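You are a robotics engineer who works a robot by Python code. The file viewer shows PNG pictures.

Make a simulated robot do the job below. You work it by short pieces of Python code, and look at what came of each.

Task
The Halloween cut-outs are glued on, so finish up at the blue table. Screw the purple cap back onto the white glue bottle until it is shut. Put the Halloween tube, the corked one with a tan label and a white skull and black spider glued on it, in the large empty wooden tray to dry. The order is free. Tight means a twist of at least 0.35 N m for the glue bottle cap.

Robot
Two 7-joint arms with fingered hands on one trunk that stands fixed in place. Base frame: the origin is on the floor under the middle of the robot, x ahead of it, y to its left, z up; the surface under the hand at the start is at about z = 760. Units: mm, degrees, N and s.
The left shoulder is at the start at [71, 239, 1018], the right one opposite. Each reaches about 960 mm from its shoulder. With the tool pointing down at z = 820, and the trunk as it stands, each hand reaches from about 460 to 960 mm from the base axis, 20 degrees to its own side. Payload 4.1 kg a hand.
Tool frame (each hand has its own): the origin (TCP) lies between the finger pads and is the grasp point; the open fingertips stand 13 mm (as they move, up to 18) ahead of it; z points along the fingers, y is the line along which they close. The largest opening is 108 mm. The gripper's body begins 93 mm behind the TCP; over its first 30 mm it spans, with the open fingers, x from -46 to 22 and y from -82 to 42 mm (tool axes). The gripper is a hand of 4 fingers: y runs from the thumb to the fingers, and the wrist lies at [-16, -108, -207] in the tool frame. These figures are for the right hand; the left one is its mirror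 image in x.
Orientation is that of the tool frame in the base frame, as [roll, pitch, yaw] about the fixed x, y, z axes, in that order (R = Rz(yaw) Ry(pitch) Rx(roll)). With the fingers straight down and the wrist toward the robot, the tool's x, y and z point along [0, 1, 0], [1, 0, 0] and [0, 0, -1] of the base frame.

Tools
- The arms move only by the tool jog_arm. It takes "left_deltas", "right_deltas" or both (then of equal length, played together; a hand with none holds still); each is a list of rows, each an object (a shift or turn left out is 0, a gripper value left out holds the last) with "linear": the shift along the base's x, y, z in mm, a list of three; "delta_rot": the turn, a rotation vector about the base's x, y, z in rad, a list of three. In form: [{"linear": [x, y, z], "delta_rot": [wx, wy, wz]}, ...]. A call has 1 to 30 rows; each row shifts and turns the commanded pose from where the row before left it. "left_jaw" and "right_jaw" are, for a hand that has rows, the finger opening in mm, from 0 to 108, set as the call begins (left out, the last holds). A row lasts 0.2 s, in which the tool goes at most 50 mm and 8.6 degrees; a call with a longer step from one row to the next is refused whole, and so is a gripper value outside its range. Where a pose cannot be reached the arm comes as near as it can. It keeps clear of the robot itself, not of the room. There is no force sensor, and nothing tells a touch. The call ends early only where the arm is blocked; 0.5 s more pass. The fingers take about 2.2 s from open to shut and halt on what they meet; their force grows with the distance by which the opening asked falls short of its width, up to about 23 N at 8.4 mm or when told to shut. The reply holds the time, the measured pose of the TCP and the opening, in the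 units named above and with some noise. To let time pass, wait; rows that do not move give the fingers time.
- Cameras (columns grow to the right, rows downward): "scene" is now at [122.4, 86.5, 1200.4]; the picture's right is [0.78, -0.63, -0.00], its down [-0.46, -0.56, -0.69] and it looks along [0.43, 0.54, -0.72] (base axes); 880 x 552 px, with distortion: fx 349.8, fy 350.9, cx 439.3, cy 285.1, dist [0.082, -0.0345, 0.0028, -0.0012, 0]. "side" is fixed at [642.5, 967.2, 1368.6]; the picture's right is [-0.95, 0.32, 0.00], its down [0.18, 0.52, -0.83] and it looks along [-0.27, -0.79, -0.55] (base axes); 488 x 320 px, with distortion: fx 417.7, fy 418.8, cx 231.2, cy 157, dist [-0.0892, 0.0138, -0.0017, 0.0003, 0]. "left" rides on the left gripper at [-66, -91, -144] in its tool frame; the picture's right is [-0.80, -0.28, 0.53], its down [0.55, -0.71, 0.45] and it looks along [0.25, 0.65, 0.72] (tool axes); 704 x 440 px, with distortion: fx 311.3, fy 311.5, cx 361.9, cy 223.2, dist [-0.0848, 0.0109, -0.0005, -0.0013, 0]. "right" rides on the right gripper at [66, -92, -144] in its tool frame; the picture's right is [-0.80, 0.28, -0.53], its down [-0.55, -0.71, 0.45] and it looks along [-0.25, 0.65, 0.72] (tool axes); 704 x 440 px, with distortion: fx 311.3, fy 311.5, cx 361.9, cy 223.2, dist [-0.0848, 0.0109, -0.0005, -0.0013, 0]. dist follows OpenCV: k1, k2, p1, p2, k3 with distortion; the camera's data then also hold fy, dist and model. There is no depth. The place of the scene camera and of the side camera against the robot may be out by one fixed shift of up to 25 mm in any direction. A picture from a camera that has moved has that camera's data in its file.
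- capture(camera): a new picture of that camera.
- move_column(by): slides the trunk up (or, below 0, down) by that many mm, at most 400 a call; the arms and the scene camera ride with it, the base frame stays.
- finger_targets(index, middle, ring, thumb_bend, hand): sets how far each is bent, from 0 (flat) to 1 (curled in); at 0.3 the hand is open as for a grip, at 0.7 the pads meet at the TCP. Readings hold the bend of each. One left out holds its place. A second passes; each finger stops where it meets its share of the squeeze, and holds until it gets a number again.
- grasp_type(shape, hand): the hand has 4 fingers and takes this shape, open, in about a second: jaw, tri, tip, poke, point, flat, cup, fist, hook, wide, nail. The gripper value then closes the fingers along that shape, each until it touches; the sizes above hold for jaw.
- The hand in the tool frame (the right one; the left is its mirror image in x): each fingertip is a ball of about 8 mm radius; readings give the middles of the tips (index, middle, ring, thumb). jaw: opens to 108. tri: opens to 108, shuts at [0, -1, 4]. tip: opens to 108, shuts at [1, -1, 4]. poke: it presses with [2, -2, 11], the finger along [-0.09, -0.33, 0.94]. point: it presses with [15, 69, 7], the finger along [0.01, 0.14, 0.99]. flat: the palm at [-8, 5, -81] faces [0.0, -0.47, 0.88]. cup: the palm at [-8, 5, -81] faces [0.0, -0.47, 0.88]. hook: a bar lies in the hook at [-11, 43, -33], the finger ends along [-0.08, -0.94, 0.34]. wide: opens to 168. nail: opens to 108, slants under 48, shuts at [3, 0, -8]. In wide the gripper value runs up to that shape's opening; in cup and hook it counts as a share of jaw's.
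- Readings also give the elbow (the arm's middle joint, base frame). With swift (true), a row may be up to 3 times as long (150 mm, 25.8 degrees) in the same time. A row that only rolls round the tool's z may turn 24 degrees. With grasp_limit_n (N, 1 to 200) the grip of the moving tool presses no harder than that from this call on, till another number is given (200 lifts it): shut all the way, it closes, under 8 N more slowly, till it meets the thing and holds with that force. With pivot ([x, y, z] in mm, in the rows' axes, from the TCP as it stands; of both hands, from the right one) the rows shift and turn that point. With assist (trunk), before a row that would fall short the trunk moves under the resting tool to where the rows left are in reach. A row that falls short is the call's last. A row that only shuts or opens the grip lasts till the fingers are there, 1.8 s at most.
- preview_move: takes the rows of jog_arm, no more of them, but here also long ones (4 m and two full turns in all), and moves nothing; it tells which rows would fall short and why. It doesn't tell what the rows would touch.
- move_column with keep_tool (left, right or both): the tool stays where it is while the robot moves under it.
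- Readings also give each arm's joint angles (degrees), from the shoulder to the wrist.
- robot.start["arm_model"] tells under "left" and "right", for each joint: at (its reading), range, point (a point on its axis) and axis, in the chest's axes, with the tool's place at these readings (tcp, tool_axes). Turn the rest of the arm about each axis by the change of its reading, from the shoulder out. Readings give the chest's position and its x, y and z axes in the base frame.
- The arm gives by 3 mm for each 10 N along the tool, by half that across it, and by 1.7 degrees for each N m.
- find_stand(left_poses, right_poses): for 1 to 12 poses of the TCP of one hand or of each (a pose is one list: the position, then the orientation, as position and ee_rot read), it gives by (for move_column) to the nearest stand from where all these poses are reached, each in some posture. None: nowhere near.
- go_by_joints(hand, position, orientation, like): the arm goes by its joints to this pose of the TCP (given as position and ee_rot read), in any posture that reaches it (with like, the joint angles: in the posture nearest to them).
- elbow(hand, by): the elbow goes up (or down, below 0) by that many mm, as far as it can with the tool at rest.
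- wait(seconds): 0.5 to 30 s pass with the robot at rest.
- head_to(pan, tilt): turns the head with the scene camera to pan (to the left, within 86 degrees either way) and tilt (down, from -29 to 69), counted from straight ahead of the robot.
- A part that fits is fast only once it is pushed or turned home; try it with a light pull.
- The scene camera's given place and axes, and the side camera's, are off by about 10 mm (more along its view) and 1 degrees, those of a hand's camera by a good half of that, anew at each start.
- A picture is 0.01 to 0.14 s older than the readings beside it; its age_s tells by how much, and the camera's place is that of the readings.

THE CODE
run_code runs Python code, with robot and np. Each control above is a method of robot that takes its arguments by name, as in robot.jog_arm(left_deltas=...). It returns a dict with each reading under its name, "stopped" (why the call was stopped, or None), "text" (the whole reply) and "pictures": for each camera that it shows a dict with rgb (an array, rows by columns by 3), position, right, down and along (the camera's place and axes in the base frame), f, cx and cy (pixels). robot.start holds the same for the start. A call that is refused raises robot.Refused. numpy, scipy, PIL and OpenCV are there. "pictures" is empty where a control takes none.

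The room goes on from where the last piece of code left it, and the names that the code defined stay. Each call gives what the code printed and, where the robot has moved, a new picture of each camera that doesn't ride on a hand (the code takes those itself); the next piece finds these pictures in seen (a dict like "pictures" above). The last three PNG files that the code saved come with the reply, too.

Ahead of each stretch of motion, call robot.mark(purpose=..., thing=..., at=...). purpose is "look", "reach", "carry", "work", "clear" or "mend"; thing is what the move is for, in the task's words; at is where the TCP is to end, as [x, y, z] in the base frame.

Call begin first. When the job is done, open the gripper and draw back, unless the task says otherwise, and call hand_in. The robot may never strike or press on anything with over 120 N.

Request:
begin()

```text
The code runs in /workdir/runs/start0.
clock: 0.0
left_position: [449.6, 503.4, 1021.5]
left_ee_rot: [-179.7, 0.1, 90.0]
left_grip_width: 107.5
left_shape: jaw
left_bend: [0.3, 0.3, 0.3, 0.3]
left_fingertips: [[-9.3, 60.6, 4.0], [9.7, 61.3, 3.6], [27.5, 62.0, 0.2], [7.3, -61.2, 1.9]]
left_joint angles: [2.9, 84.8, 39.5, 126.9, 89.1, -97.0, 34.3]
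left_elbow: [101.1, 621.3, 1005.0]
right_position: [697.2, 17.1, 1067.9]
right_ee_rot: [-180.0, 0.0, 90.1]
right_grip_width: 107.8
right_shape: jaw
right_bend: [0.3, 0.3, 0.3, 0.3]
right_fingertips: [[9.3, 61.4, 3.9], [-10.2, 61.4, 4.0], [-27.8, 62.1, 0.5], [-7.2, -61.5, 2.2]]
right_joint angles: [108.2, 36.9, -67.5, 68.3, -103.6, 87.0, -125.6]
right_elbow: [437.0, -290.5, 1196.1]
trunk travel left (down, up): [-525.0, 415.0]
chest position: [2.8, 1.1, 1018.1]
chest axes: [[1.0, 0.0004, -0.0035], [-0.0004, 1.0, -0.002], [0.0035, 0.002, 1.0]]
head pan, tilt: [51.0, 46.1]
at 0 s; pictures: scene, side
```

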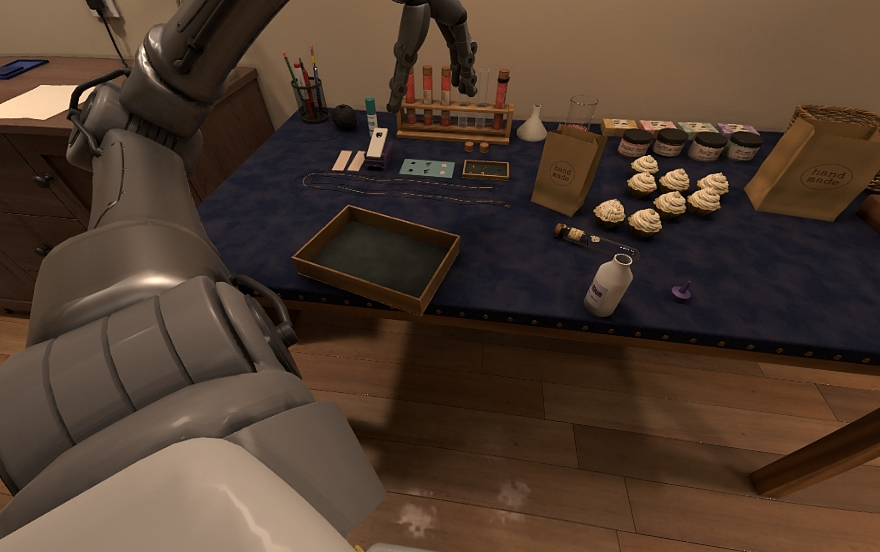

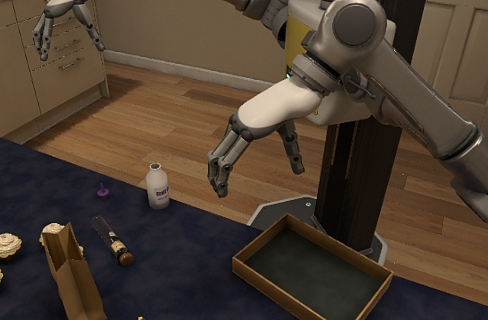

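```python
import numpy as np, cv2, json
from PIL import Image
print(robot.start.keys())
print(robot.start['arm_model'])
for k,v in robot.start['pictures'].items():
    print(k,{a:b for a,b in v.items() if a!='rgb'})
P={}
for c in ['scene','side','left','right']:
    r=robot.capture(camera=c)
    P[c]=r['pictures'][c]
    print(c,{a:b for a,b in P[c].items() if a!='rgb'})
def crop(p,box,s,name):
    im=Image.fromarray(np.asarray(p['rgb']).astype(np.uint8)).crop(box)
    im=im.resize((int(im.width*s),int(im.height*s)),Image.BICUBIC); im.save(name)
crop(P['scene'],(520,190,740,340),5,'a.png')
crop(P['left'],(0,0,704,440),1.6,'b.png')
crop(P['right'],(0,0,704,440),1.6,'c.png')
```

```text
dict_keys(['stopped', 'text', 'clock', 'left_position', 'left_ee_rot', 'left_grip_width', 'left_shape', 'left_bend', 'left_fingertips', 'left_joint angles', 'left_elbow', 'right_position', 'right_ee_rot', 'right_grip_width', 'right_shape', 'right_bend', 'right_fingertips', 'right_joint angles', 'right_elbow', 'trunk travel left (down, up)', 'chest position', 'chest axes', 'head pan, tilt', 'pictures', 'arm_model'])
{'left': {'at': [2.9, 84.77, 39.54, 126.85, 89.11, -96.95, 34.31], 'range': [[-66.0, 170.0], [-23.0, 147.0], [-147.0, 147.0], [2.0, 144.0], [-164.0, 164.0], [-115.0, 115.0], [-172.0, 172.0]], 'point': [[66.4, 163.6, 0.9], [67.5, 237.2, 1.0], [69.7, 351.6, -9.1], [98.3, 620.0, -11.7], [173.9, 586.7, 61.3], [333.0, 514.6, 216.7], [366.3, 514.7, 172.9]], 'axis': [[0.0011, -0.9548, -0.2974], [0.9985, -0.0151, 0.0519], [-0.0196, -0.9959, 0.0887], [0.6745, -0.0787, -0.7341], [-0.5788, 0.561, -0.5919], [-0.4478, -0.8252, -0.3442], [-0.6065, -0.0026, 0.7951]], 'slides': [False, False, False, False, False, False, False], 'tcp': [442.4, 499.0, 10.3], 'tool_axes': [[-0.0004, 1.0, 0.0029],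 [1.0, 0.0004, 0.0059], [0.0059, 0.0029, -1.0]]}, 'right': {'at': [108.17, 36.88, -67.47, 68.31, -103.56, 87.04, -125.63], 'range': [[-66.0, 170.0], [-23.0, 147.0], [-147.0, 147.0], [2.0, 144.0], [-164.0, 164.0], [-115.0, 115.0], [-172.0, 172.0]], 'point': [[66.4, -167.7, 0.2], [87.0, -232.9, 27.4], [189.6, -260.0, 71.4], [434.5, -292.7, 179.8], [510.7, -225.2, 222.1], [579.3, -5.0, 260.6], [612.6, -4.9, 216.9]], 'axis': [[-0.001, -0.9559, 0.2936], [0.3151, -0.279, -0.9071], [0.8932, -0.2358, 0.3828], [-0.4139, -0.0989, 0.9049], [0.4932, 0.8112, 0.3143], [-0.6468, 0.5835, -0.4911], [0.6065, 0.0031, -0.7951]], 'slides': [False, False, False, False, False, False, False], 'tcp': [688.7, 11.9, 54.4], 'tool_axes': [[-0.0009, 1.0, 0.0031], [1.0, 0.0009, 0.0059], [0.0059, 0.0031, -1.0]]}}
scene {'position': array([ 122.4,   86.5, 1200.4]), 'right': array([ 0.7771, -0.6293, -0.0015]), 'down': array([-0.4557, -0.5611, -0.691 ]), 'along': array([ 0.434 ,  0.5377, -0.7228]), 'f': 349.8, 'cx': 439.3, 'cy': 285.1, 'fy': 350.9, 'dist': array([ 0.082 , -0.0345,  0.0028, -0.0012,  0.    ]), 'model': 'radial', 'age_s': 0.047}
right {'position': array([ 605.5,   81.3, 1211.9]), 'right': array([ 0.2856, -0.7966,  0.5328]), 'down': array([-0.7049, -0.5512, -0.4463]), 'along': array([ 0.6493, -0.2481, -0.7189]), 'f': 311.3, 'cx': 361.9, 'cy': 223.2, 'fy': 311.5, 'dist': array([-0.0848,  0.0109, -0.0005, -0.0013,  0.    ]), 'model': 'radial', 'age_s': 0.02}
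left {'position': array([ 355.4,  437.8, 1165.9]), 'right': array([-0.2826, -0.7986, -0.5314]), 'down': array([-0.7077,  0.5476, -0.4465]), 'along': array([ 0.6475,  0.2498, -0.72  ]), 'f': 311.3, 'cx': 361.9, 'cy': 223.2, 'fy': 311.5, 'dist': array([-0.0848,  0.0109, -0.0005, -0.0013,  0.    ]), 'model': 'radial', 'age_s': 0.019}
side {'position': array([ 642.5,  967.2, 1368.6]), 'right': array([-0.9473,  0.3202,  0.    ]), 'down': array([ 0.177 ,  0.5236, -0.8334]), 'along': array([-0.2669, -0.7895, -0.5527]), 'f': 417.7, 'cx': 231.2, 'cy': 157.0, 'fy': 418.8, 'dist': array([-0.0892,  0.0138, -0.0017,  0.0003,  0.    ]), 'model': 'radial', 'age_s': 0.049}
scene {'position': array([ 122.4,   86.5, 1200.4]), 'right': array([ 0.7771, -0.6293, -0.0015]), 'down': array([-0.4557, -0.5611, -0.691 ]), 'along': array([ 0.434 ,  0.5377, -0.7228]), 'f': 349.8, 'cx': 439.3, 'cy': 285.1, 'fy': 350.9, 'dist': array([ 0.082 , -0.0345,  0.0028, -0.0012,  0.    ]), 'model': 'radial', 'age_s': 0.047}
side {'position': array([ 642.5,  967.2, 1368.6]), 'right': array([-0.9473,  0.3202,  0.    ]), 'down': array([ 0.177 ,  0.5236, -0.8334]), 'along': array([-0.2669, -0.7895, -0.5527]), 'f': 417.7, 'cx': 231.2, 'cy': 157.0, 'fy': 418.8, 'dist': array([-0.0892,  0.0138, -0.0017,  0.0003,  0.    ]), 'model': 'radial', 'age_s': 0.049}
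left {'position': array([ 355.4,  437.8, 1165.9]), 'right': array([-0.2826, -0.7986, -0.5314]), 'down': array([-0.7077,  0.5476, -0.4465]), 'along': array([ 0.6475,  0.2498, -0.72  ]), 'f': 311.3, 'cx': 361.9, 'cy': 223.2, 'fy': 311.5, 'dist': array([-0.0848,  0.0109, -0.0005, -0.0013,  0.    ]), 'model': 'radial', 'age_s': 0.019}
right {'position': array([ 605.5,   81.3, 1211.9]), 'right': array([ 0.2856, -0.7966,  0.5328]), 'down': array([-0.7049, -0.5512, -0.4463]), 'along': array([ 0.6493, -0.2481, -0.7189]), 'f': 311.3, 'cx': 361.9, 'cy': 223.2, 'fy': 311.5, 'dist': array([-0.0848,  0.0109, -0.0005, -0.0013,  0.    ]), 'model': 'radial', 'age_s': 0.02}
at 0 s; pictures: a.png, b.png, c.png
```

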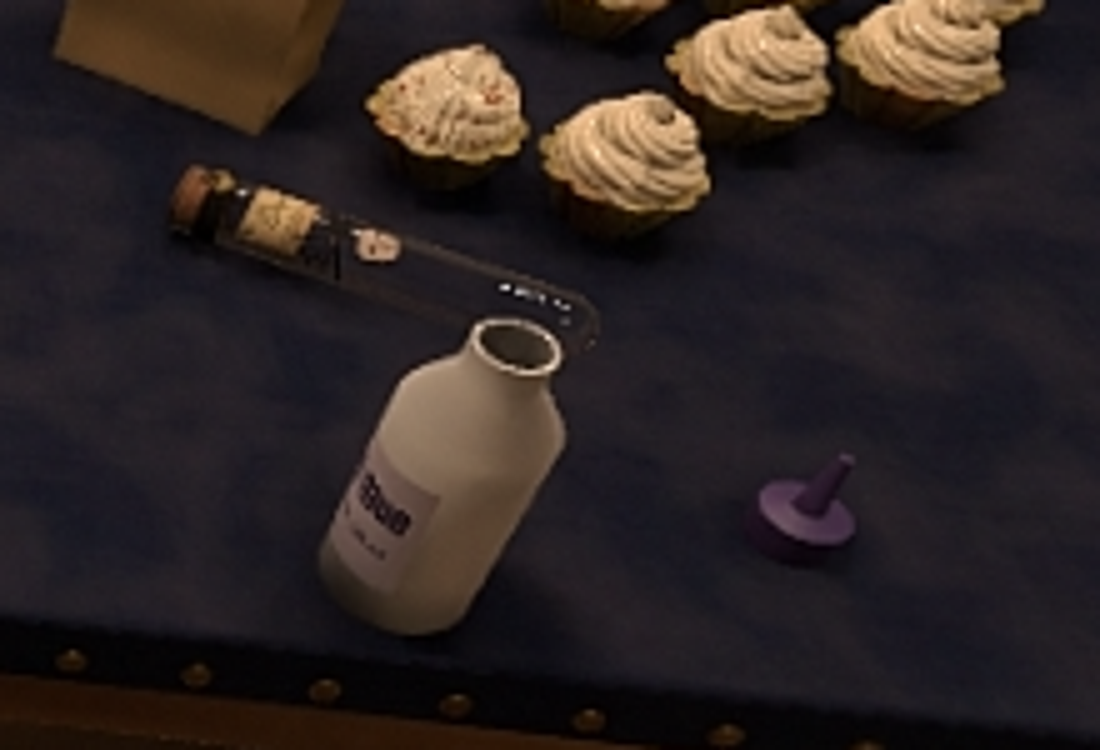

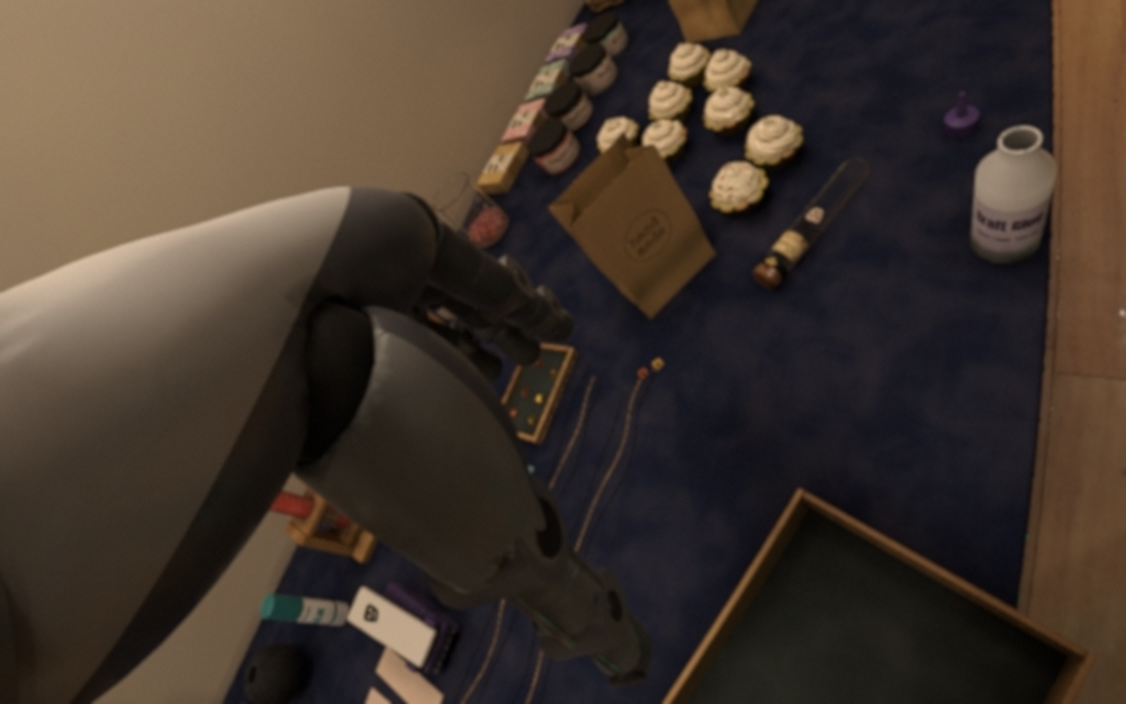

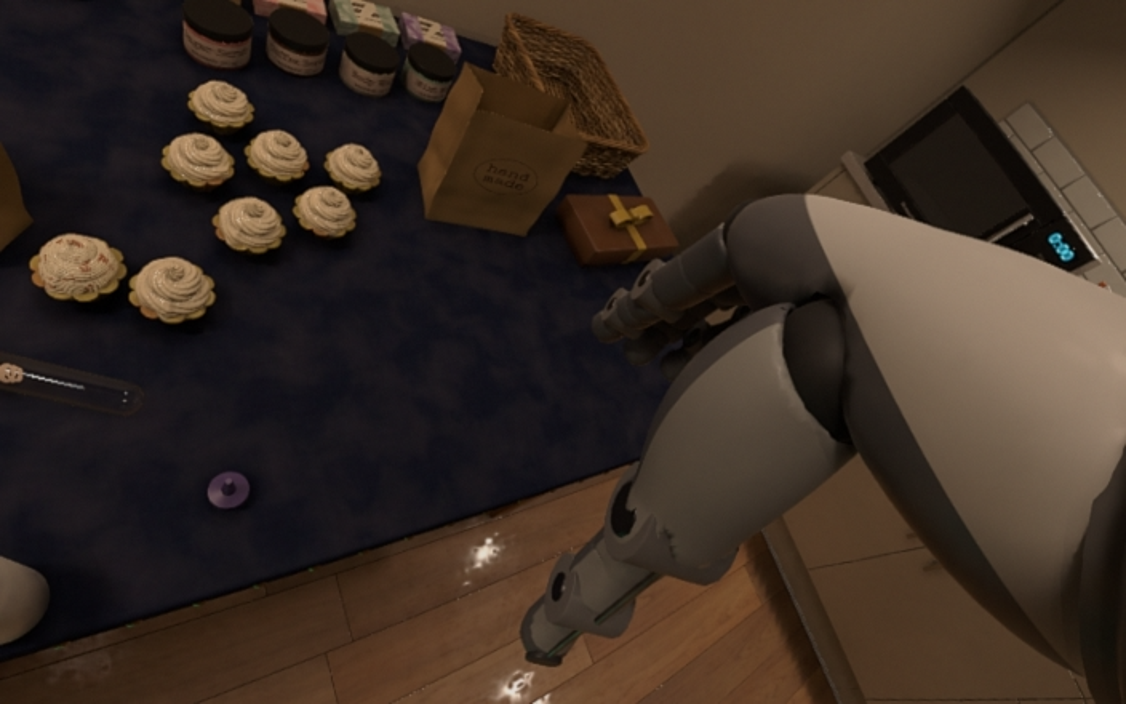

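```python
from scipy.spatial.transform import Rotation as Rot
def K(p): return np.array([[p['f'],0,p['cx']],[0,p.get('fy',p['f']),p['cy']],[0,0,1.]])
def Rc(p): return np.array([p['right'],p['down'],p['along']],float)
def ray(p,uv):
    n=cv2.undistortPointsIter(np.array([[uv]],float),K(p),np.array(p['dist'],float),None,None,(3,100,1e-9))[0,0]
    d=Rc(p).T@np.array([n[0],n[1],1.]); return np.array(p['position'],float),d/np.linalg.norm(d)
def onz(p,uv,z):
    o,d=ray(p,uv); return o+d*(z-o[2])/d[2]
def proj(p,X):
    X=np.atleast_2d(np.array(X,float)); Y=(X-p['position'])@Rc(p).T
    return cv2.projectPoints(Y,np.zeros(3),np.zeros(3),K(p),np.array(p['dist'],float))[0][:,0]
def tri(obs):
    A=np.zeros((3,3));b=np.zeros(3);rs=[ray(p,uv) for p,uv in obs]
    for o,d in rs:
        M=np.eye(3)-np.outer(d,d);A+=M;b+=M@o
    X=np.linalg.solve(A,b)
    return X.round(1),[round(float(np.linalg.norm(np.cross(X-o,d))),1) for o,d in rs]
def cropg(p,box,s,name=None,gain=1.0,step=10,pts=None):
    a=np.asarray(p['rgb']).astype(float)
    if gain!=1: a=255*(a/255)**(1/gain)
    im=Image.fromarray(a.clip(0,255).astype(np.uint8)).crop(box)
    im=np.array(im.resize((int(im.width*s),int(im.height*s)),Image.BICUBIC))
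    if step:
      for u in range((box[0]//step+1)*step,box[2],step):
        x=int((u-box[0]+.5)*s); cv2.line(im,(x,0),(x,8),(0,255,0),1); 
        if u%(2*step)==0: cv2.putText(im,str(u),(x-12,22),0,0.4,(0,255,0),1)
      for v in range((box[1]//step+1)*step,box[3],step):
        y=int((v-box[1]+.5)*s); cv2.line(im,(0,y),(8,y),(0,255,0),1); 
        if v%(2*step)==0: cv2.putText(im,str(v),(10,y+4),0,0.4,(0,255,0),1)
    if pts is not None:
        for q in pts: cv2.circle(im,(int((q[0]-box[0]+.5)*s),int((q[1]-box[1]+.5)*s)),1,(0,255,255),-1)
    if name: Image.fromarray(im).save(name)
    return im
cropg(P['side'],(70,150,200,280),7,'a.png',1.5)
cropg(P['left'],(460,40,680,200),5,'b.png',1.5)
cropg(P['right'],(0,200,200,420),4.5,'c.png',1.5)
```

```text
at 0 s; pictures: a.png, b.png, c.png
```

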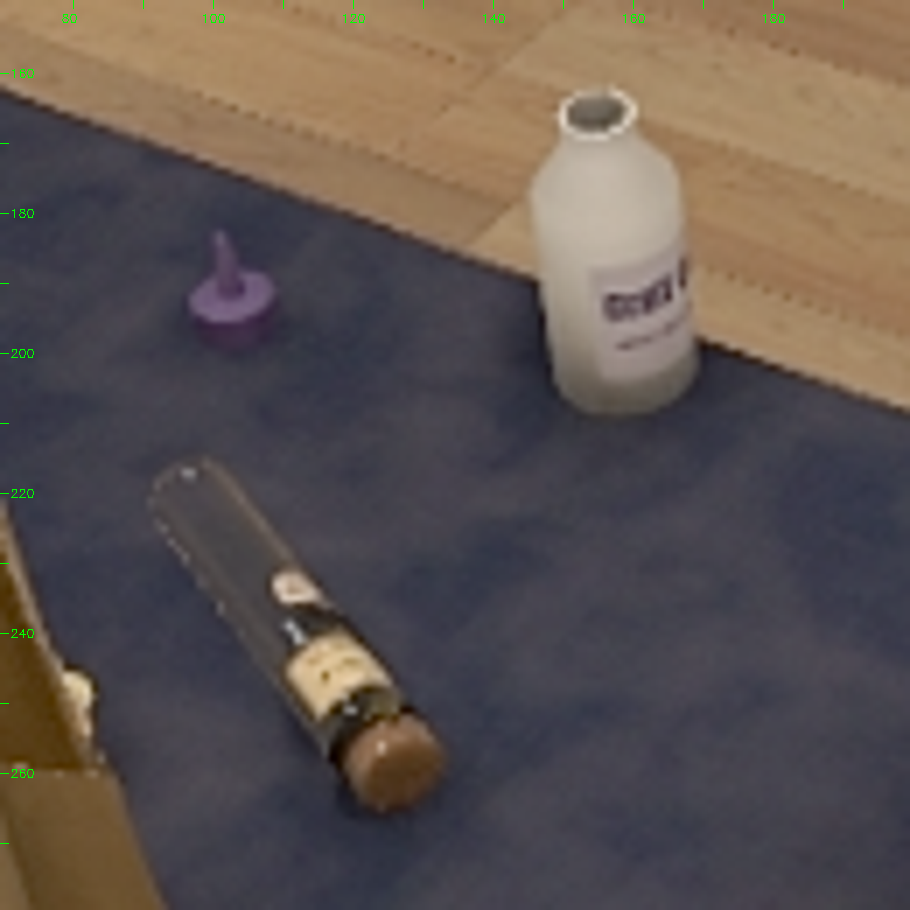

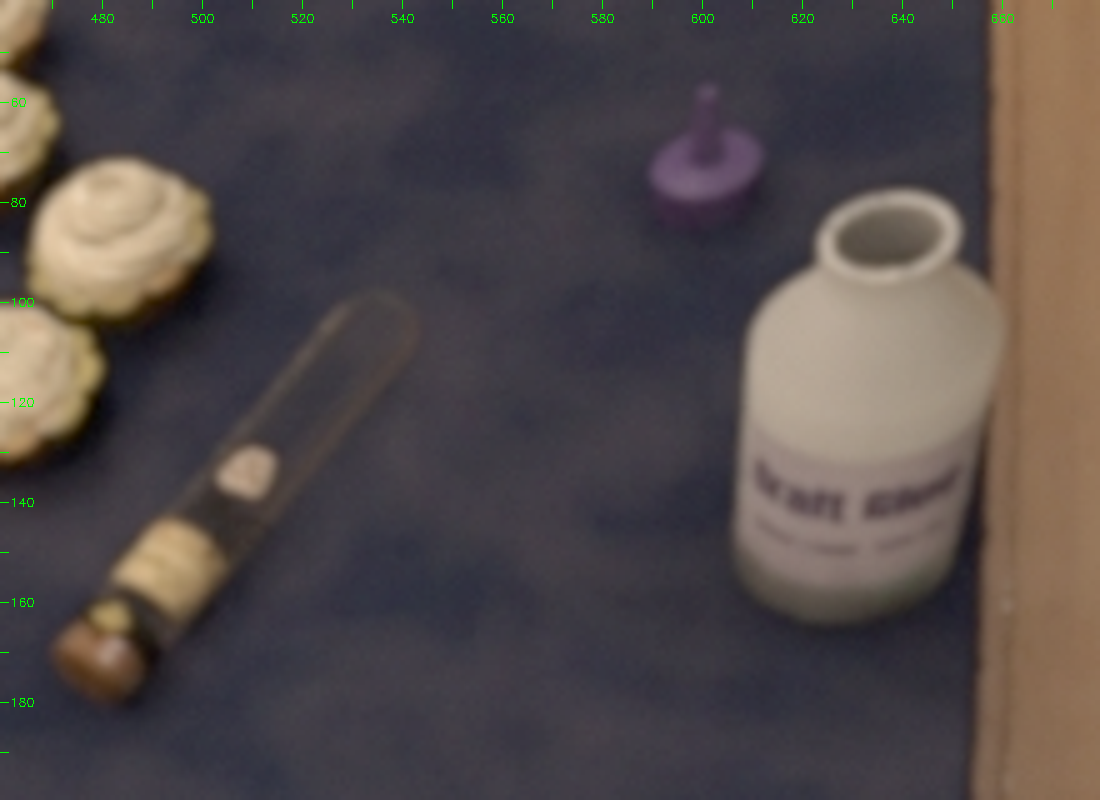

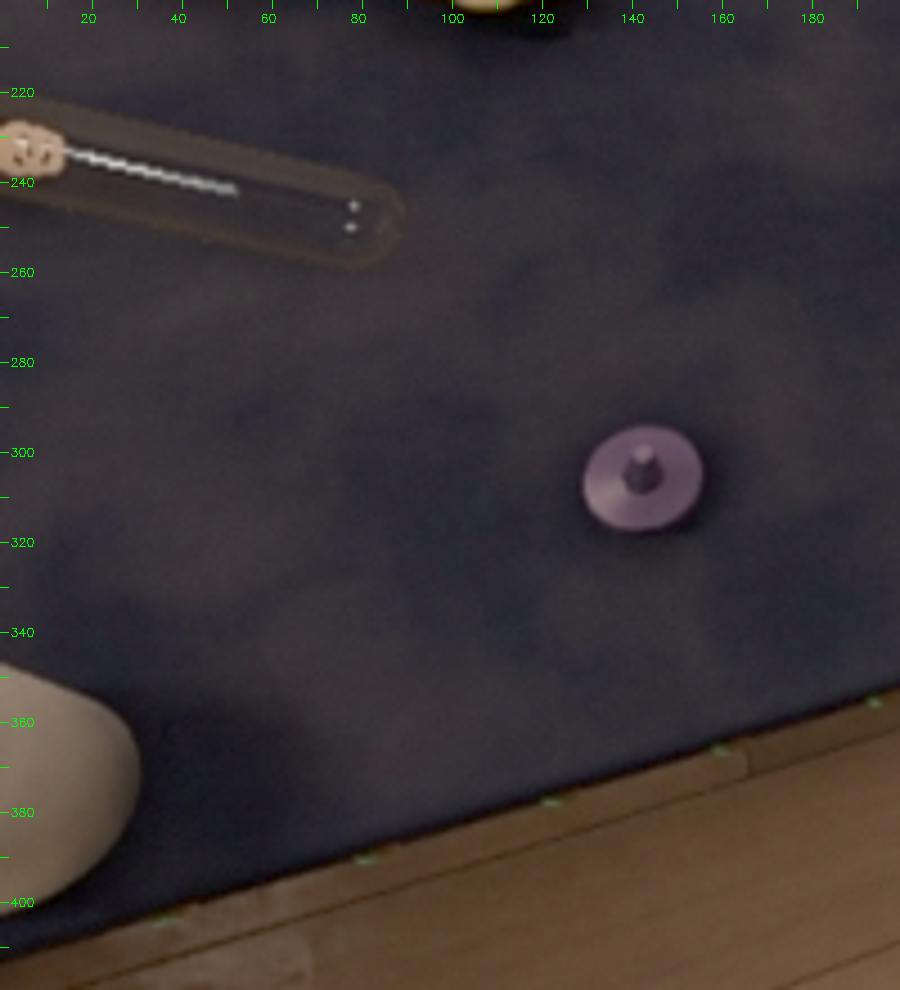

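```python
def px(box,s,x,y): return (box[0]+x/s-.5, box[1]+y/s-.5)
sc=lambda x,y:(P['scene'],px((520,190),5,x,y))
sd=lambda x,y:(P['side'],px((70,150),7,x,y))
lf=lambda x,y:(P['left'],px((460,40),5,x,y))
rt=lambda x,y:(P['right'],px((0,200),4.5,x,y))
L={'captip':[sc(848,459),sd(219,233),lf(708,92),rt(644,453)],
'captop':[sc(808,510),sd(232,294),lf(707,162),rt(643,477)],
'mouth':[sc(517,347),sd(598,112),lf(889,234)],
'skull':[sc(377,245),sd(294,587),lf(248,472),rt(28,149)],
'tubeend':[sc(568,322),sd(190,494),lf(380,330),rt(358,221)],
'cork':[sc(188,198),sd(394,769),lf(95,662)],
}
import itertools
for k,o in L.items():
    print(k,tri(o))
    for i,j in itertools.combinations(range(len(o)),2): print('   ',i,j,tri([o[i],o[j]]))
cropg(P['scene'],(280,190,480,330),5,'a.png',1.5)
cropg(P['side'],(220,200,410,320),5,'b.png',1.5)
cropg(P['scene'],(380,20,660,170),4,'c.png',1.5)
```

```text
captip (array([686.7, 146.4, 793.5]), [5.0, 4.4, 6.8, 6.1])
    0 1 (array([683.1, 147.9, 790.8]), [0.4, 0.4])
    0 2 (array([680.7, 146.1, 798.3]), [5.1, 5.1])
    0 3 (array([695.1, 149.8, 781.7]), [0.4, 0.4])
    1 2 (array([685.4, 144. , 794.2]), [5.1, 5.1])
    1 3 (array([688. , 148.7, 792.8]), [4.8, 4.8])
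    2 3 (array([688.2, 145. , 801.1]), [3.5, 3.5])
captop (array([686.7, 146.8, 768.6]), [4.7, 4.5, 7.0, 5.8])
    0 1 (array([683.4, 148.6, 766. ]), [0.1, 0.1])
    0 2 (array([680.4, 146.5, 774.2]), [5.0, 5.0])
    0 3 (array([694.7, 150.1, 757.1]), [0.2, 0.2])
    1 2 (array([685.7, 143.8, 768.6]), [5.3, 5.3])
    1 3 (array([687.9, 149. , 767.5]), [4.7, 4.7])
    2 3 (array([688. , 145.3, 776.4]), [3.5, 3.5])
mouth (array([562.3, 212.7, 861.9]), [2.9, 5.4, 7.8])
    0 1 (array([562.7, 216.2, 858.6]), [0.9, 0.9])
    0 2 (array([558.3, 212. , 868.3]), [4.5, 4.5])
    1 2 (array([564.2, 207.5, 858.6]), [6.3, 6.3])
skull (array([679.8, 307.8, 780.6]), [2.7, 5.1, 6.1, 5.1])
    0 1 (array([677. , 310.1, 779. ]), [1.2, 1.2])
    0 2 (array([672.7, 305.5, 787.2]), [3.2, 3.2])
    0 3 (array([685.9, 313.2, 773.8]), [0.5, 0.5])
    1 2 (array([679. , 304.3, 778.1]), [4.9, 4.9])
    1 3 (array([680.5, 310.8, 779.2]), [4.4, 4.4])
    2 3 (array([681.1, 304.6, 786.2]), [3.3, 3.3])
tubeend (array([707. , 244.7, 770.1]), [2.0, 5.1, 5.8, 5.5])
    0 1 (array([704.5, 246.6, 768.3]), [1.6, 1.6])
    0 2 (array([699.9, 243.1, 776.3]), [2.5, 2.5])
    0 3 (array([713.9, 248.9, 763.4]), [0.8, 0.8])
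    1 2 (array([706.1, 240.9, 767.2]), [4.6, 4.6])
    1 3 (array([708. , 247.7, 768.8]), [4.6, 4.6])
    2 3 (array([707.8, 242.4, 775.6]), [3.8, 3.8])
cork (array([658.9, 375.8, 770. ]), [2.4, 4.9, 6.4])
    0 1 (array([658.6, 379.6, 768.9]), [1.6, 1.6])
    0 2 (array([652.7, 372.7, 778.8]), [2.9, 2.9])
    1 2 (array([660.7, 372.5, 765.8]), [5.2, 5.2])
at 0 s; pictures: a.png, b.png, c.png
```

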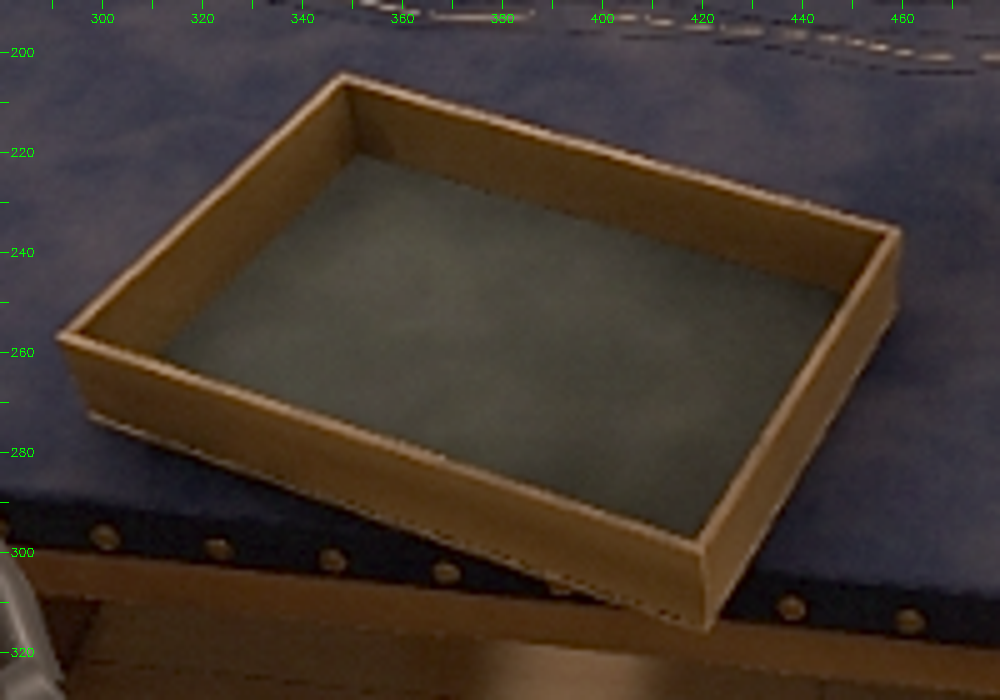

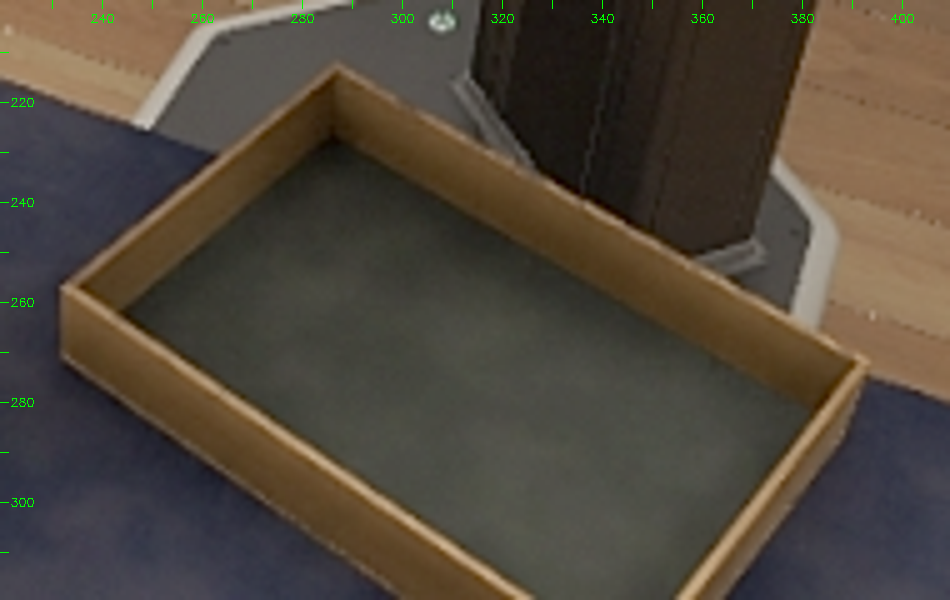

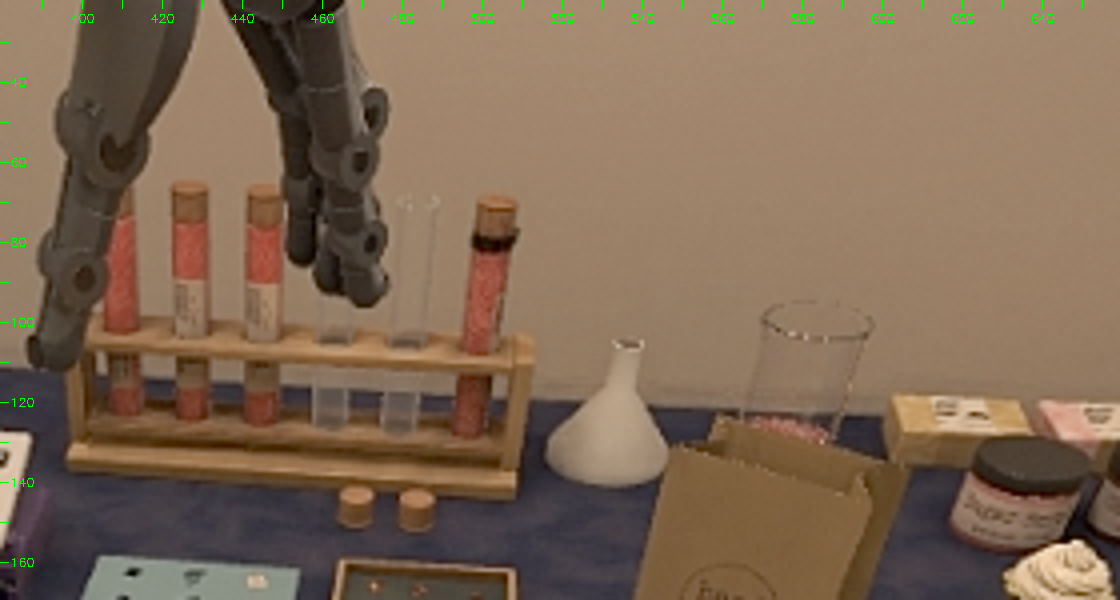

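```python
S=robot.start
def Rm(e): return Rot.from_euler('xyz',e,degrees=True).as_matrix()
def tips(r,h): return np.array(r[h+'_position'])+np.array(r[h+'_fingertips'])@Rm(r[h+'_ee_rot']).T
def sph(p,X,rad=8,n=24):
    d=np.array(X)-p['position']; d/=np.linalg.norm(d); a=np.cross(d,[0,0,1.]);a/=np.linalg.norm(a);b=np.cross(d,a)
    t=np.linspace(0,2*np.pi,n,endpoint=False)
    return proj(p,X+rad*(np.outer(np.cos(t),a)+np.outer(np.sin(t),b)))
def tipov(p,T): return np.vstack([sph(p,x) for x in T])
TL=tips(S,'left');TR=tips(S,'right')
a=cropg(P['scene'],(380,50,490,125),8,None,1.6,pts=tipov(P['scene'],TL))
Image.fromarray(a).save('a.png')
a=cropg(P['side'],(195,140,315,210),8,None,1.6,pts=tipov(P['side'],TL))
b=cropg(P['side'],(10,10,130,80),8,None,1.6,pts=tipov(P['side'],TR))
Image.fromarray(np.vstack([a,b])).save('b.png')
a=cropg(P['left'],(290,150,430,440),4,None,1.8,pts=tipov(P['left'],TL))
b=cropg(P['right'],(300,150,440,440),4,None,1.8,pts=tipov(P['right'],TR))
Image.fromarray(np.hstack([a,b])).save('c.png')
print(proj(P['scene'],TL),proj(P['side'],TL),proj(P['side'],TR),proj(P['left'],TL),proj(P['right'],TR),sep='\n')
```

```text
[[470.08080205  93.81111163]
 [461.82492032  89.86223959]
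 [454.45827896  84.00581578]
 [394.19611382 108.86995937]]
[[213.10216244 172.07329921]
 [216.48037928 179.42414753]
 [219.73487307 184.91837589]
 [294.67314143 161.4244348 ]]
[[40.62623749 55.40843303]
 [41.08982616 52.5516309 ]
 [40.80073707 48.53958438]
 [97.70461287 45.33629156]]
[[348.29343192 205.87160218]
 [327.19723516 219.66286022]
 [305.61509204 230.21751062]
 [382.78820712 394.39887715]]
[[374.05401349 206.58981149]
 [395.25023239 221.907876  ]
 [416.87406652 232.36744743]
 [335.64406074 400.20110978]]
at 0 s; pictures: a.png, b.png, c.png
```

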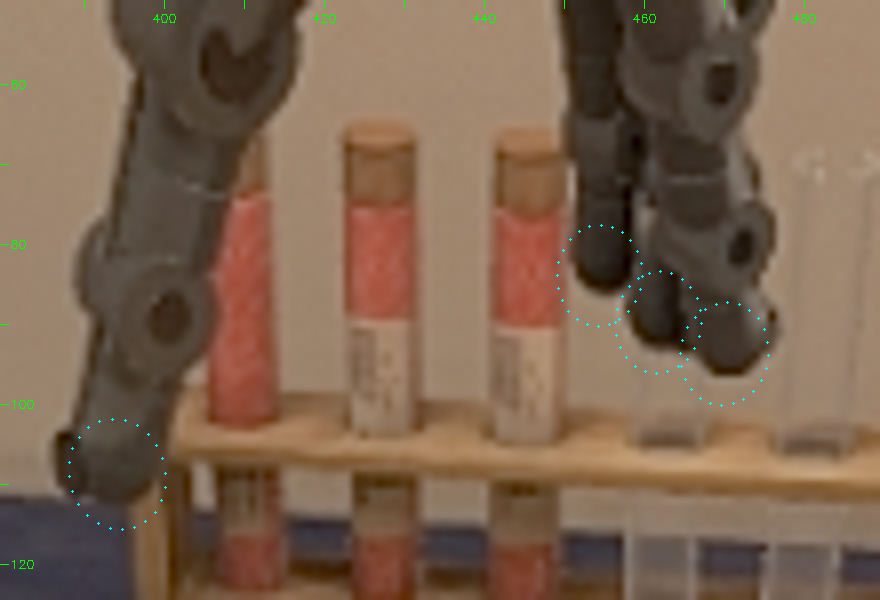

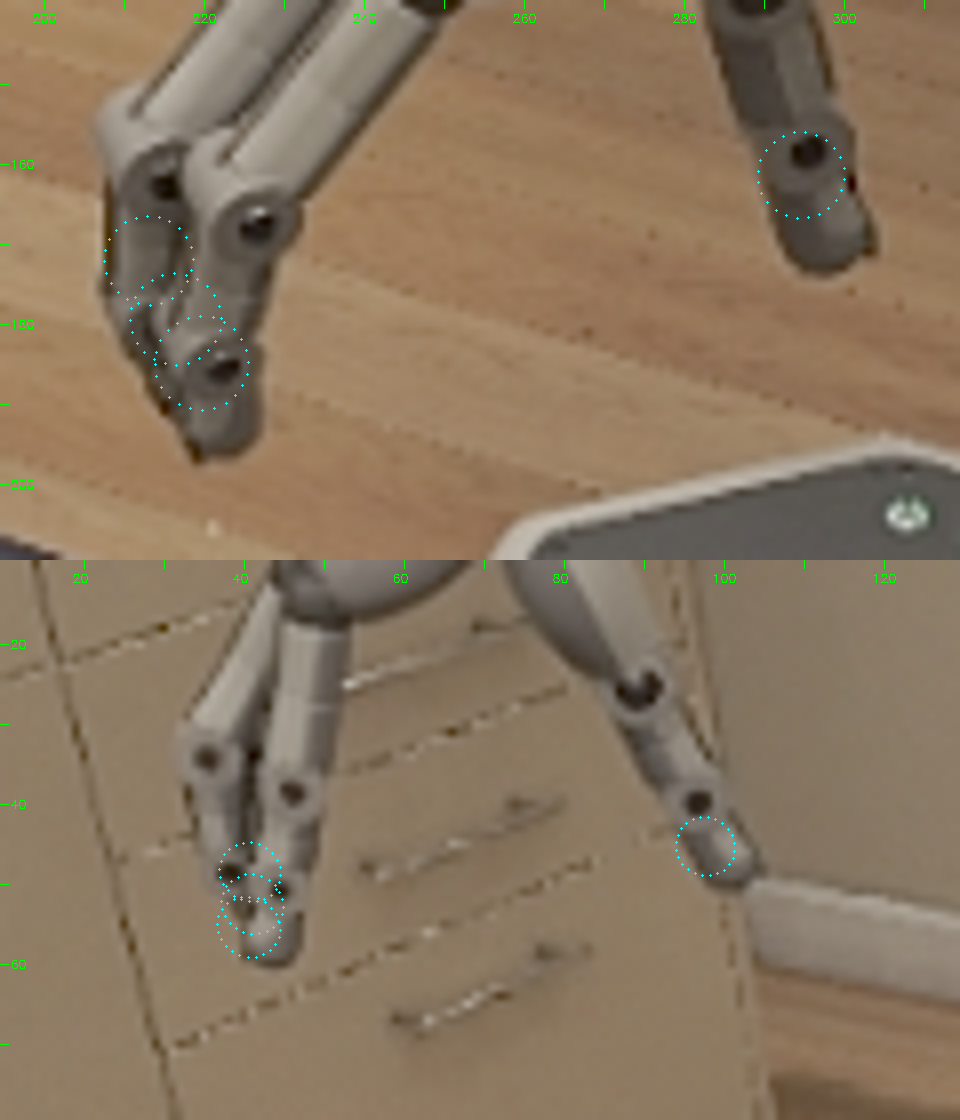

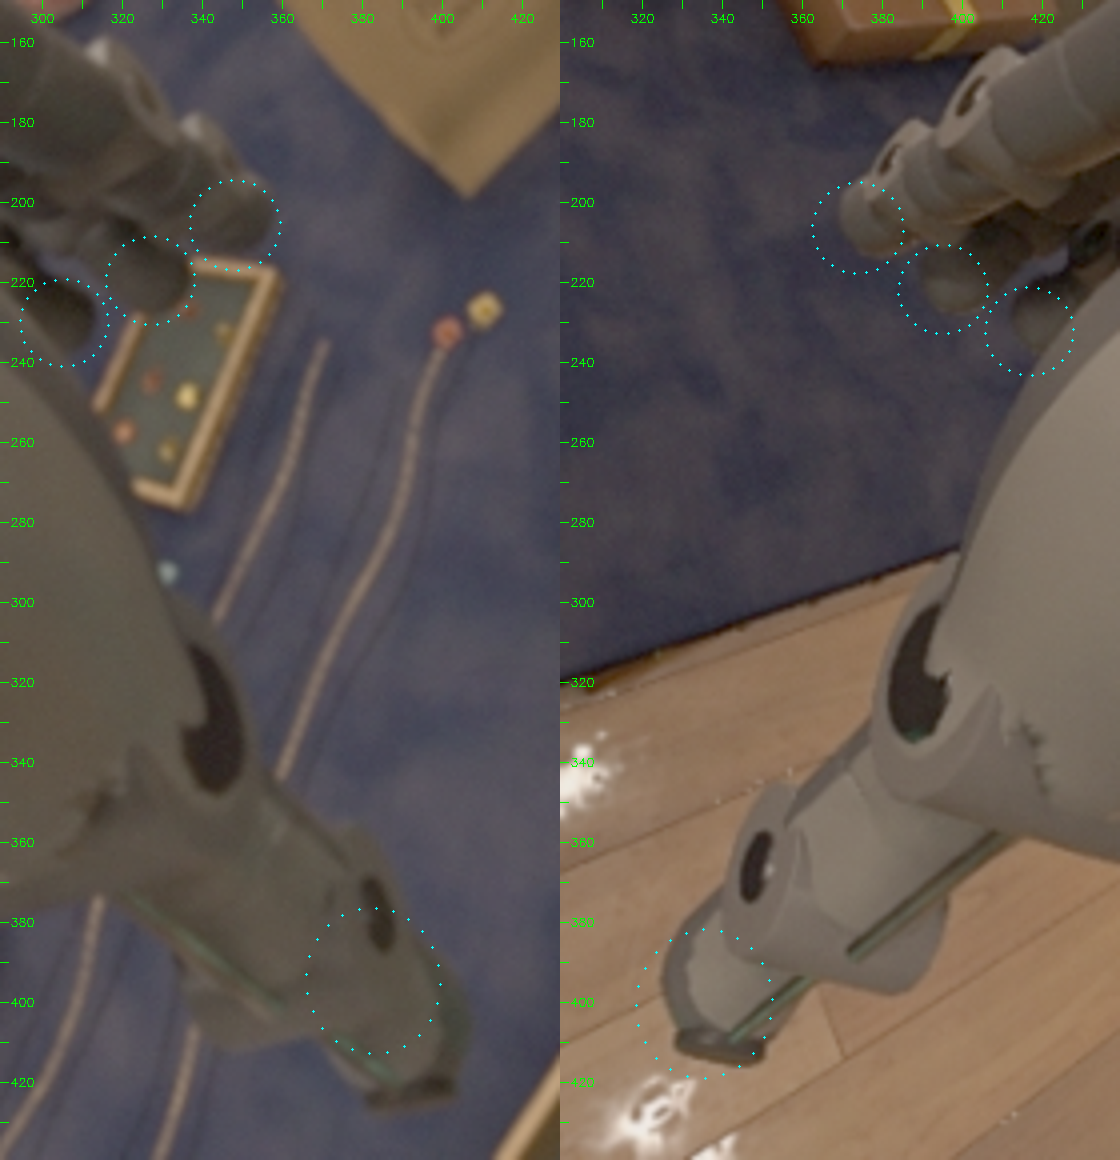

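```python
from scipy.optimize import least_squares
# camera correction: shift and turn in the camera's own axes
CAL={c:np.zeros(6) for c in ['scene','side','left','right']}
def tag(p,c): p['cam']=c; return p
for c in P: tag(P[c],c)
def cor(p,cal=None):
    v=(cal or CAL)[p['cam']]; R=Rc(p); q=dict(p)
    q['position']=np.array(p['position'])+R.T@v[:3]
    R2=Rot.from_rotvec(np.radians(v[3:])).as_matrix()@R
    q['right'],q['down'],q['along']=R2; return q
def pj(q,X):
    Y=(np.atleast_2d(X)-q['position'])@Rc(q).T; x=Y[:,0]/Y[:,2];y=Y[:,1]/Y[:,2];k1,k2,p1,p2,k3=q['dist'];r=x*x+y*y;g=1+k1*r+k2*r*r
    return np.stack([q['f']*(x*g+2*p1*x*y+p2*(r+2*x*x))+q['cx'],q['fy']*(y*g+p1*(r+2*y*y)+2*p2*x*y)+q['cy']],1)
KN=[] # known points
f=lambda c,box,s,x,y:(P[c],px(box,s,x,y))
KN+=[(TL[0],f('scene',(380,50),8,730,338),1.0),(TL[1],f('scene',(380,50),8,662,313),1.0),(TL[2],f('scene',(380,50),8,603,262),1.0),(TL[3],f('scene',(380,50),8,110,460),1.0)]
KN+=[(TL[2],f('side',(195,140),8,222,422),1.0),(TL[3],f('side',(195,140),8,822,232),1.0),(TR[0],f('side',(10,10),8,272,938-560),1.0),(TR[3],f('side',(10,10),8,727,858-560),1.0)]
KN+=[(TL[0],f('left',(290,150),4,232,215),2),(TL[1],f('left',(290,150),4,150,283),2),(TL[2],f('left',(290,150),4,62,315),2),(TL[3],f('left',(290,150),4,398,1025),3)]
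KN+=[(TR[0],f('right',(300,150),4,878-560,218),2),(TR[1],f('right',(300,150),4,960-560,280),2),(TR[2],f('right',(300,150),4,1048-560,318),2),(TR[3],f('right',(300,150),4,725-560,985),3)]
L['trayNR']=[f('scene',(280,190),5,703,546),f('side',(220,200),5,338,66),f('left',(0,0),1.6,1091,655)]
L['trayFR']=[f('scene',(280,190),5,898,231),f('side',(220,200),5,64,288),f('left',(0,0),1.6,801,492)]
L['trayNL']=[f('scene',(280,190),5,60,337),f('side',(220,200),5,867,362)]
L['bagc']=[sc(258,133),f('left',(0,0),1.6,651,317),f('right',(0,0),1.6,32,221)]
def BA(L,KN,extra=None,verbose=True):
    cams=list(CAL);names=list(L)
    x0=np.concatenate([CAL[c] for c in cams]+[tri([(cor(p),uv) for p,uv in L[n]])[0] for n in names])
    sig={'scene':[6,6,10,.6,.6,.6],'side':[8,8,12,.6,.6,.6],'left':[3,3,5,.4,.4,.4],'right':[3,3,5,.4,.4,.4]}
    def un(x): return {c:x[6*i:6*i+6] for i,c in enumerate(cams)},{n:x[24+3*i:27+3*i] for i,n in enumerate(names)}
    def res(x):
        cal,X=un(x);r=[cal[c]/sig[c] for c in cams];cache={}
        def cq(p):
            if id(p) not in cache: cache[id(p)]=cor(p,cal)
            return cache[id(p)]
        for n in names:
            for p,uv in L[n]: r.append((pj(cq(p),X[n])[0]-uv)/0.6)
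        for Y,(p,uv),s in KN: r.append((pj(cq(p),Y)[0]-uv)/s)
        if extra: r.append(np.array(extra(cal,X)))
        return np.concatenate(r)
    s=least_squares(res,x0,loss='soft_l1',f_scale=1.5);cal,X=un(s.x)
    sd_=np.sqrt(np.diag(np.linalg.inv(s.jac.T@s.jac)));_,SD=un(sd_)
    if verbose:
        for c in cams: print(c,cal[c].round(2))
        for n in names: print(n,X[n].round(1),'+-',SD[n].round(1),[np.round(pj(cor(p,cal),X[n])[0]-uv,1).tolist() for p,uv in L[n]])
        print([np.round(pj(cor(p,cal),Y)[0]-uv,1).tolist() for Y,(p,uv),s in KN])
    return cal,X
ex=lambda cal,X:[(X['trayNR'][2]-X['trayFR'][2])/.5,(X['trayNL'][2]-X['trayFR'][2])/.5,*((X['captip']-X['captop'])[:2]/.5),(X['bagc'][2]-760)/5]
cal,X=BA(L,KN,ex); CAL.update(cal)
C={c:cor(P[c]) for c in P}
zt=X['bagc'][2]
print('trayFL',onz(C['scene'],px((280,190),5,343,74),X['trayNR'][2]))
print('edge',[onz(C['right'],px((0,200),4.5,*q),zt).round() for q in [(0,960),(900,672)]],[onz(C['left'],px((0,0),1.6,*q),zt).round() for q in [(1053,10),(1020,600)]])
for n,o in {'cup1':[sc(480,50),f('left',(0,0),1.6,738,172),f('right',(0,0),1.6,72,250)],'cup2':[sc(655,100),lf(110,190),f('right',(0,0),1.6,175,275)],'bagtop':[f('scene',(380,20),4,862,488),f('left',(0,0),1.6,653,148)],'bagtop2':[f('scene',(380,20),4,676,447),f('left',(0,0),1.6,572,230)]}.items():
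    print(n,tri([(cor(p),uv) for p,uv in o]))
```

```text
scene [10.64 -7.15  0.87  0.78  0.44  1.43]
side [  0.26 -12.28   5.91   0.29   0.39   0.48]
left [-1.280e+00  2.060e+00  1.078e+01 -3.600e-01 -1.000e-02 -1.200e-01]
right [-1.06  2.69 -1.01 -0.17  0.56  0.03]
captip [686.5 150.6 799.4] +- [1.5 1.4 2. ] [[0.2, -0.1], [0.0, 0.3], [0.0, 0.0], [-0.3, 0.0]]
captop [686.5 150.7 775.1] +- [1.5 1.4 2.2] [[0.1, 0.1], [0.0, 0.0], [0.1, -0.0], [0.1, -0.0]]
mouth [565.9 215.7 866.3] +- [1.3 1.3 1.7] [[0.0, -0.0], [-0.0, -0.1], [0.0, 0.1]]
skull [677.7 309.6 787.1] +- [1.7 1.3 2. ] [[0.3, -0.6], [0.0, -0.1], [-0.2, 0.4], [0.1, 0.4]]
tubeend [705.2 247.7 776.6] +- [1.7 1.3 2.1] [[-0.5, 0.1], [0.1, -0.2], [-0.6, -0.4], [0.2, 0.3]]
cork [658.7 376.2 775.7] +- [1.7 1.3 2.1] [[0.8, -0.3], [-0.1, -0.3], [-0.0, 1.2]]
trayNR [326.6 374.6 800.9] +- [1.3 1.4 1.7] [[0.0, -0.0], [-0.6, 0.5], [0.1, 0.1]]
trayFR [469.9 454.1 800.8] +- [1.2 1.1 1.7] [[-0.1, 0.1], [0.3, -0.2], [-0.1, -0.3]]
trayNL [209.9 579.  800.8] +- [2.  2.2 1.7] [[0.1, -0.0], [0.2, -0.1]]
bagc [826.2 482.4 668.9] +- [3.7 3.9 6. ] [[-14.1, 0.7], [0.6, -14.1], [-0.1, -0.7]]
[[-0.2, 0.9], [0.2, -0.2], [0.4, -0.0], [-0.3, -0.2], [-0.3, -0.2], [0.6, -0.2], [-0.4, 0.2], [0.1, 0.2], [1.9, 0.7], [0.3, -1.7], [-0.4, 1.5], [-1.3, -0.4], [-0.5, -0.2], [0.1, -0.4], [-0.3, 0.6], [0.1, -1.1]]
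trayFL [356.30859396 660.30339239 800.85900279]
edge [array([528., 219., 669.]), array([692.,  64., 669.])] [array([ 832., -107.,  669.]), array([361., 364., 669.])]
cup1 (array([760. , 337.1, 817.6]), [3.3, 4.6, 2.0])
cup2 (array([789.6, 280.2, 814.2]), [3.4, 2.6, 2.3])
bagtop (array([723.9, 398.9, 919.3]), [1.7, 1.7])
bagtop2 (array([715.4, 491.7, 908.4]), [0.9, 0.9])
at 0 s; pictures: none, as the robot has not moved
```

```python
del L['bagc']
L['trayFRb']=[f('scene',(280,190),5,897,306),f('side',(220,200),5,63,357)]
ex=lambda cal,X:[(X['trayNR'][2]-X['trayFR'][2])/.5,(X['trayNL'][2]-X['trayFR'][2])/.5,*((X['captip']-X['captop'])[:2]/.5),(X['trayFRb'][2]-760)/5,*((X['trayFRb']-X['trayFR'])[:2]/1)]
cal,X=BA(L,KN,ex); CAL.update(cal)
C={c:cor(P[c]) for c in P}
zt=X['trayFRb'][2]
print('trayFL',onz(C['scene'],px((280,190),5,343,74),X['trayNR'][2]))
print('edge',[onz(C['right'],px((0,200),4.5,*q),zt).round() for q in [(0,960),(900,672)]],[onz(C['left'],px((0,0),1.6,*q),zt).round() for q in [(1053,10),(1020,600)]])
print('bag',[onz(C['scene'],sc(*q)[1],zt).round() for q in [(258,133),(55,55),(320,70)]],[onz(C['left'],px((0,0),1.6,*q),zt).round() for q in [(651,317),(715,255)]])
def circ(c,r,z,n=40):
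    t=np.linspace(0,2*np.pi,n,endpoint=False); return np.stack([c[0]+r*np.cos(t),c[1]+r*np.sin(t),np.full(n,z)],1)
m=X['mouth'];cp=X['captop']
def model():
    return np.vstack([circ(m,13,m[2]),circ(m,24,zt+2),circ(m,24,m[2]-28),circ(cp,15,cp[2]-2),circ(cp,15,zt)])
M=model()
cropg(P['scene'],(570,240,710,330),8,'a.png',1.7,pts=pj(C['scene'],M))
cropg(P['left'],(570,45,680,175),8,'b.png',1.7,pts=pj(C['left'],M))
cropg(P['side'],(85,155,180,215),10,'c.png',1.7,pts=pj(C['side'],M))
```

```text
scene [ 6.85 -2.28 -0.71  0.46  0.16  1.18]
side [ -0.51 -13.85   3.61   0.43   0.32   0.47]
left [-1.29  1.47  9.65 -0.25 -0.04 -0.29]
right [-2.35  1.51 -0.29  0.17  0.19  0.25]
captip [687.1 148.2 796.6] +- [1.5 1.4 2. ] [[0.0, -0.2], [0.0, 0.4], [0.1, -0.1], [-0.1, 0.1]]
captop [687.1 148.3 772. ] +- [1.5 1.4 2.2] [[-0.1, -0.0], [0.0, 0.1], [0.1, -0.1], [0.2, -0.1]]
mouth [565.8 213.9 864.2] +- [1.3 1.4 1.7] [[0.3, -0.2], [0.0, 0.0], [0.1, 0.3]]
skull [678.8 307.8 784. ] +- [1.6 1.3 2. ] [[0.3, -0.1], [-0.1, 0.1], [0.2, 0.2], [-0.1, -0.0]]
tubeend [706.2 245.6 773.7] +- [1.6 1.4 2.1] [[-0.7, 0.4], [0.0, -0.1], [-0.3, -0.7], [0.1, 0.1]]
cork [659.5 375.4 773.8] +- [1.7 1.2 2. ] [[0.5, -0.1], [-0.2, -0.3], [-0.0, 0.9]]
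trayNR [325.  374.4 799.5] +- [1.3 1.4 1.6] [[0.2, -0.0], [-0.3, 0.3], [0.1, 0.2]]
trayFR [469.7 454.2 799.4] +- [1.2 1.1 1.6] [[-0.2, 0.1], [0.4, -0.2], [-0.3, -0.7]]
trayNL [209.1 580.2 799.5] +- [1.9 2.1 1.6] [[0.1, 0.2], [0.1, 0.1]]
trayFRb [470.7 454.3 762.3] +- [1.4 1.3 1.9] [[-0.6, 0.3], [-0.0, -0.3]]
[[-0.4, 0.7], [0.0, -0.3], [0.2, -0.0], [0.3, -0.7], [-0.2, -0.2], [0.4, -0.3], [-0.3, 0.1], [0.1, 0.1], [1.8, 1.1], [0.3, -1.3], [-0.2, 1.8], [-1.2, -1.4], [-0.5, -0.4], [-0.0, -0.4], [-0.5, 0.6], [0.2, -0.1]]
trayFL [357.23733895 662.67459312 799.4972477 ]
edge [array([542., 192., 762.]), array([676.,  64., 762.])] [array([739.,  -1., 762.]), array([360., 380., 762.])]
bag [array([731., 394., 762.]), array([707., 486., 762.]), array([789., 407., 762.])] [array([710., 488., 762.]), array([730., 397., 762.])]
at 0 s; pictures: a.png, b.png, c.png
```

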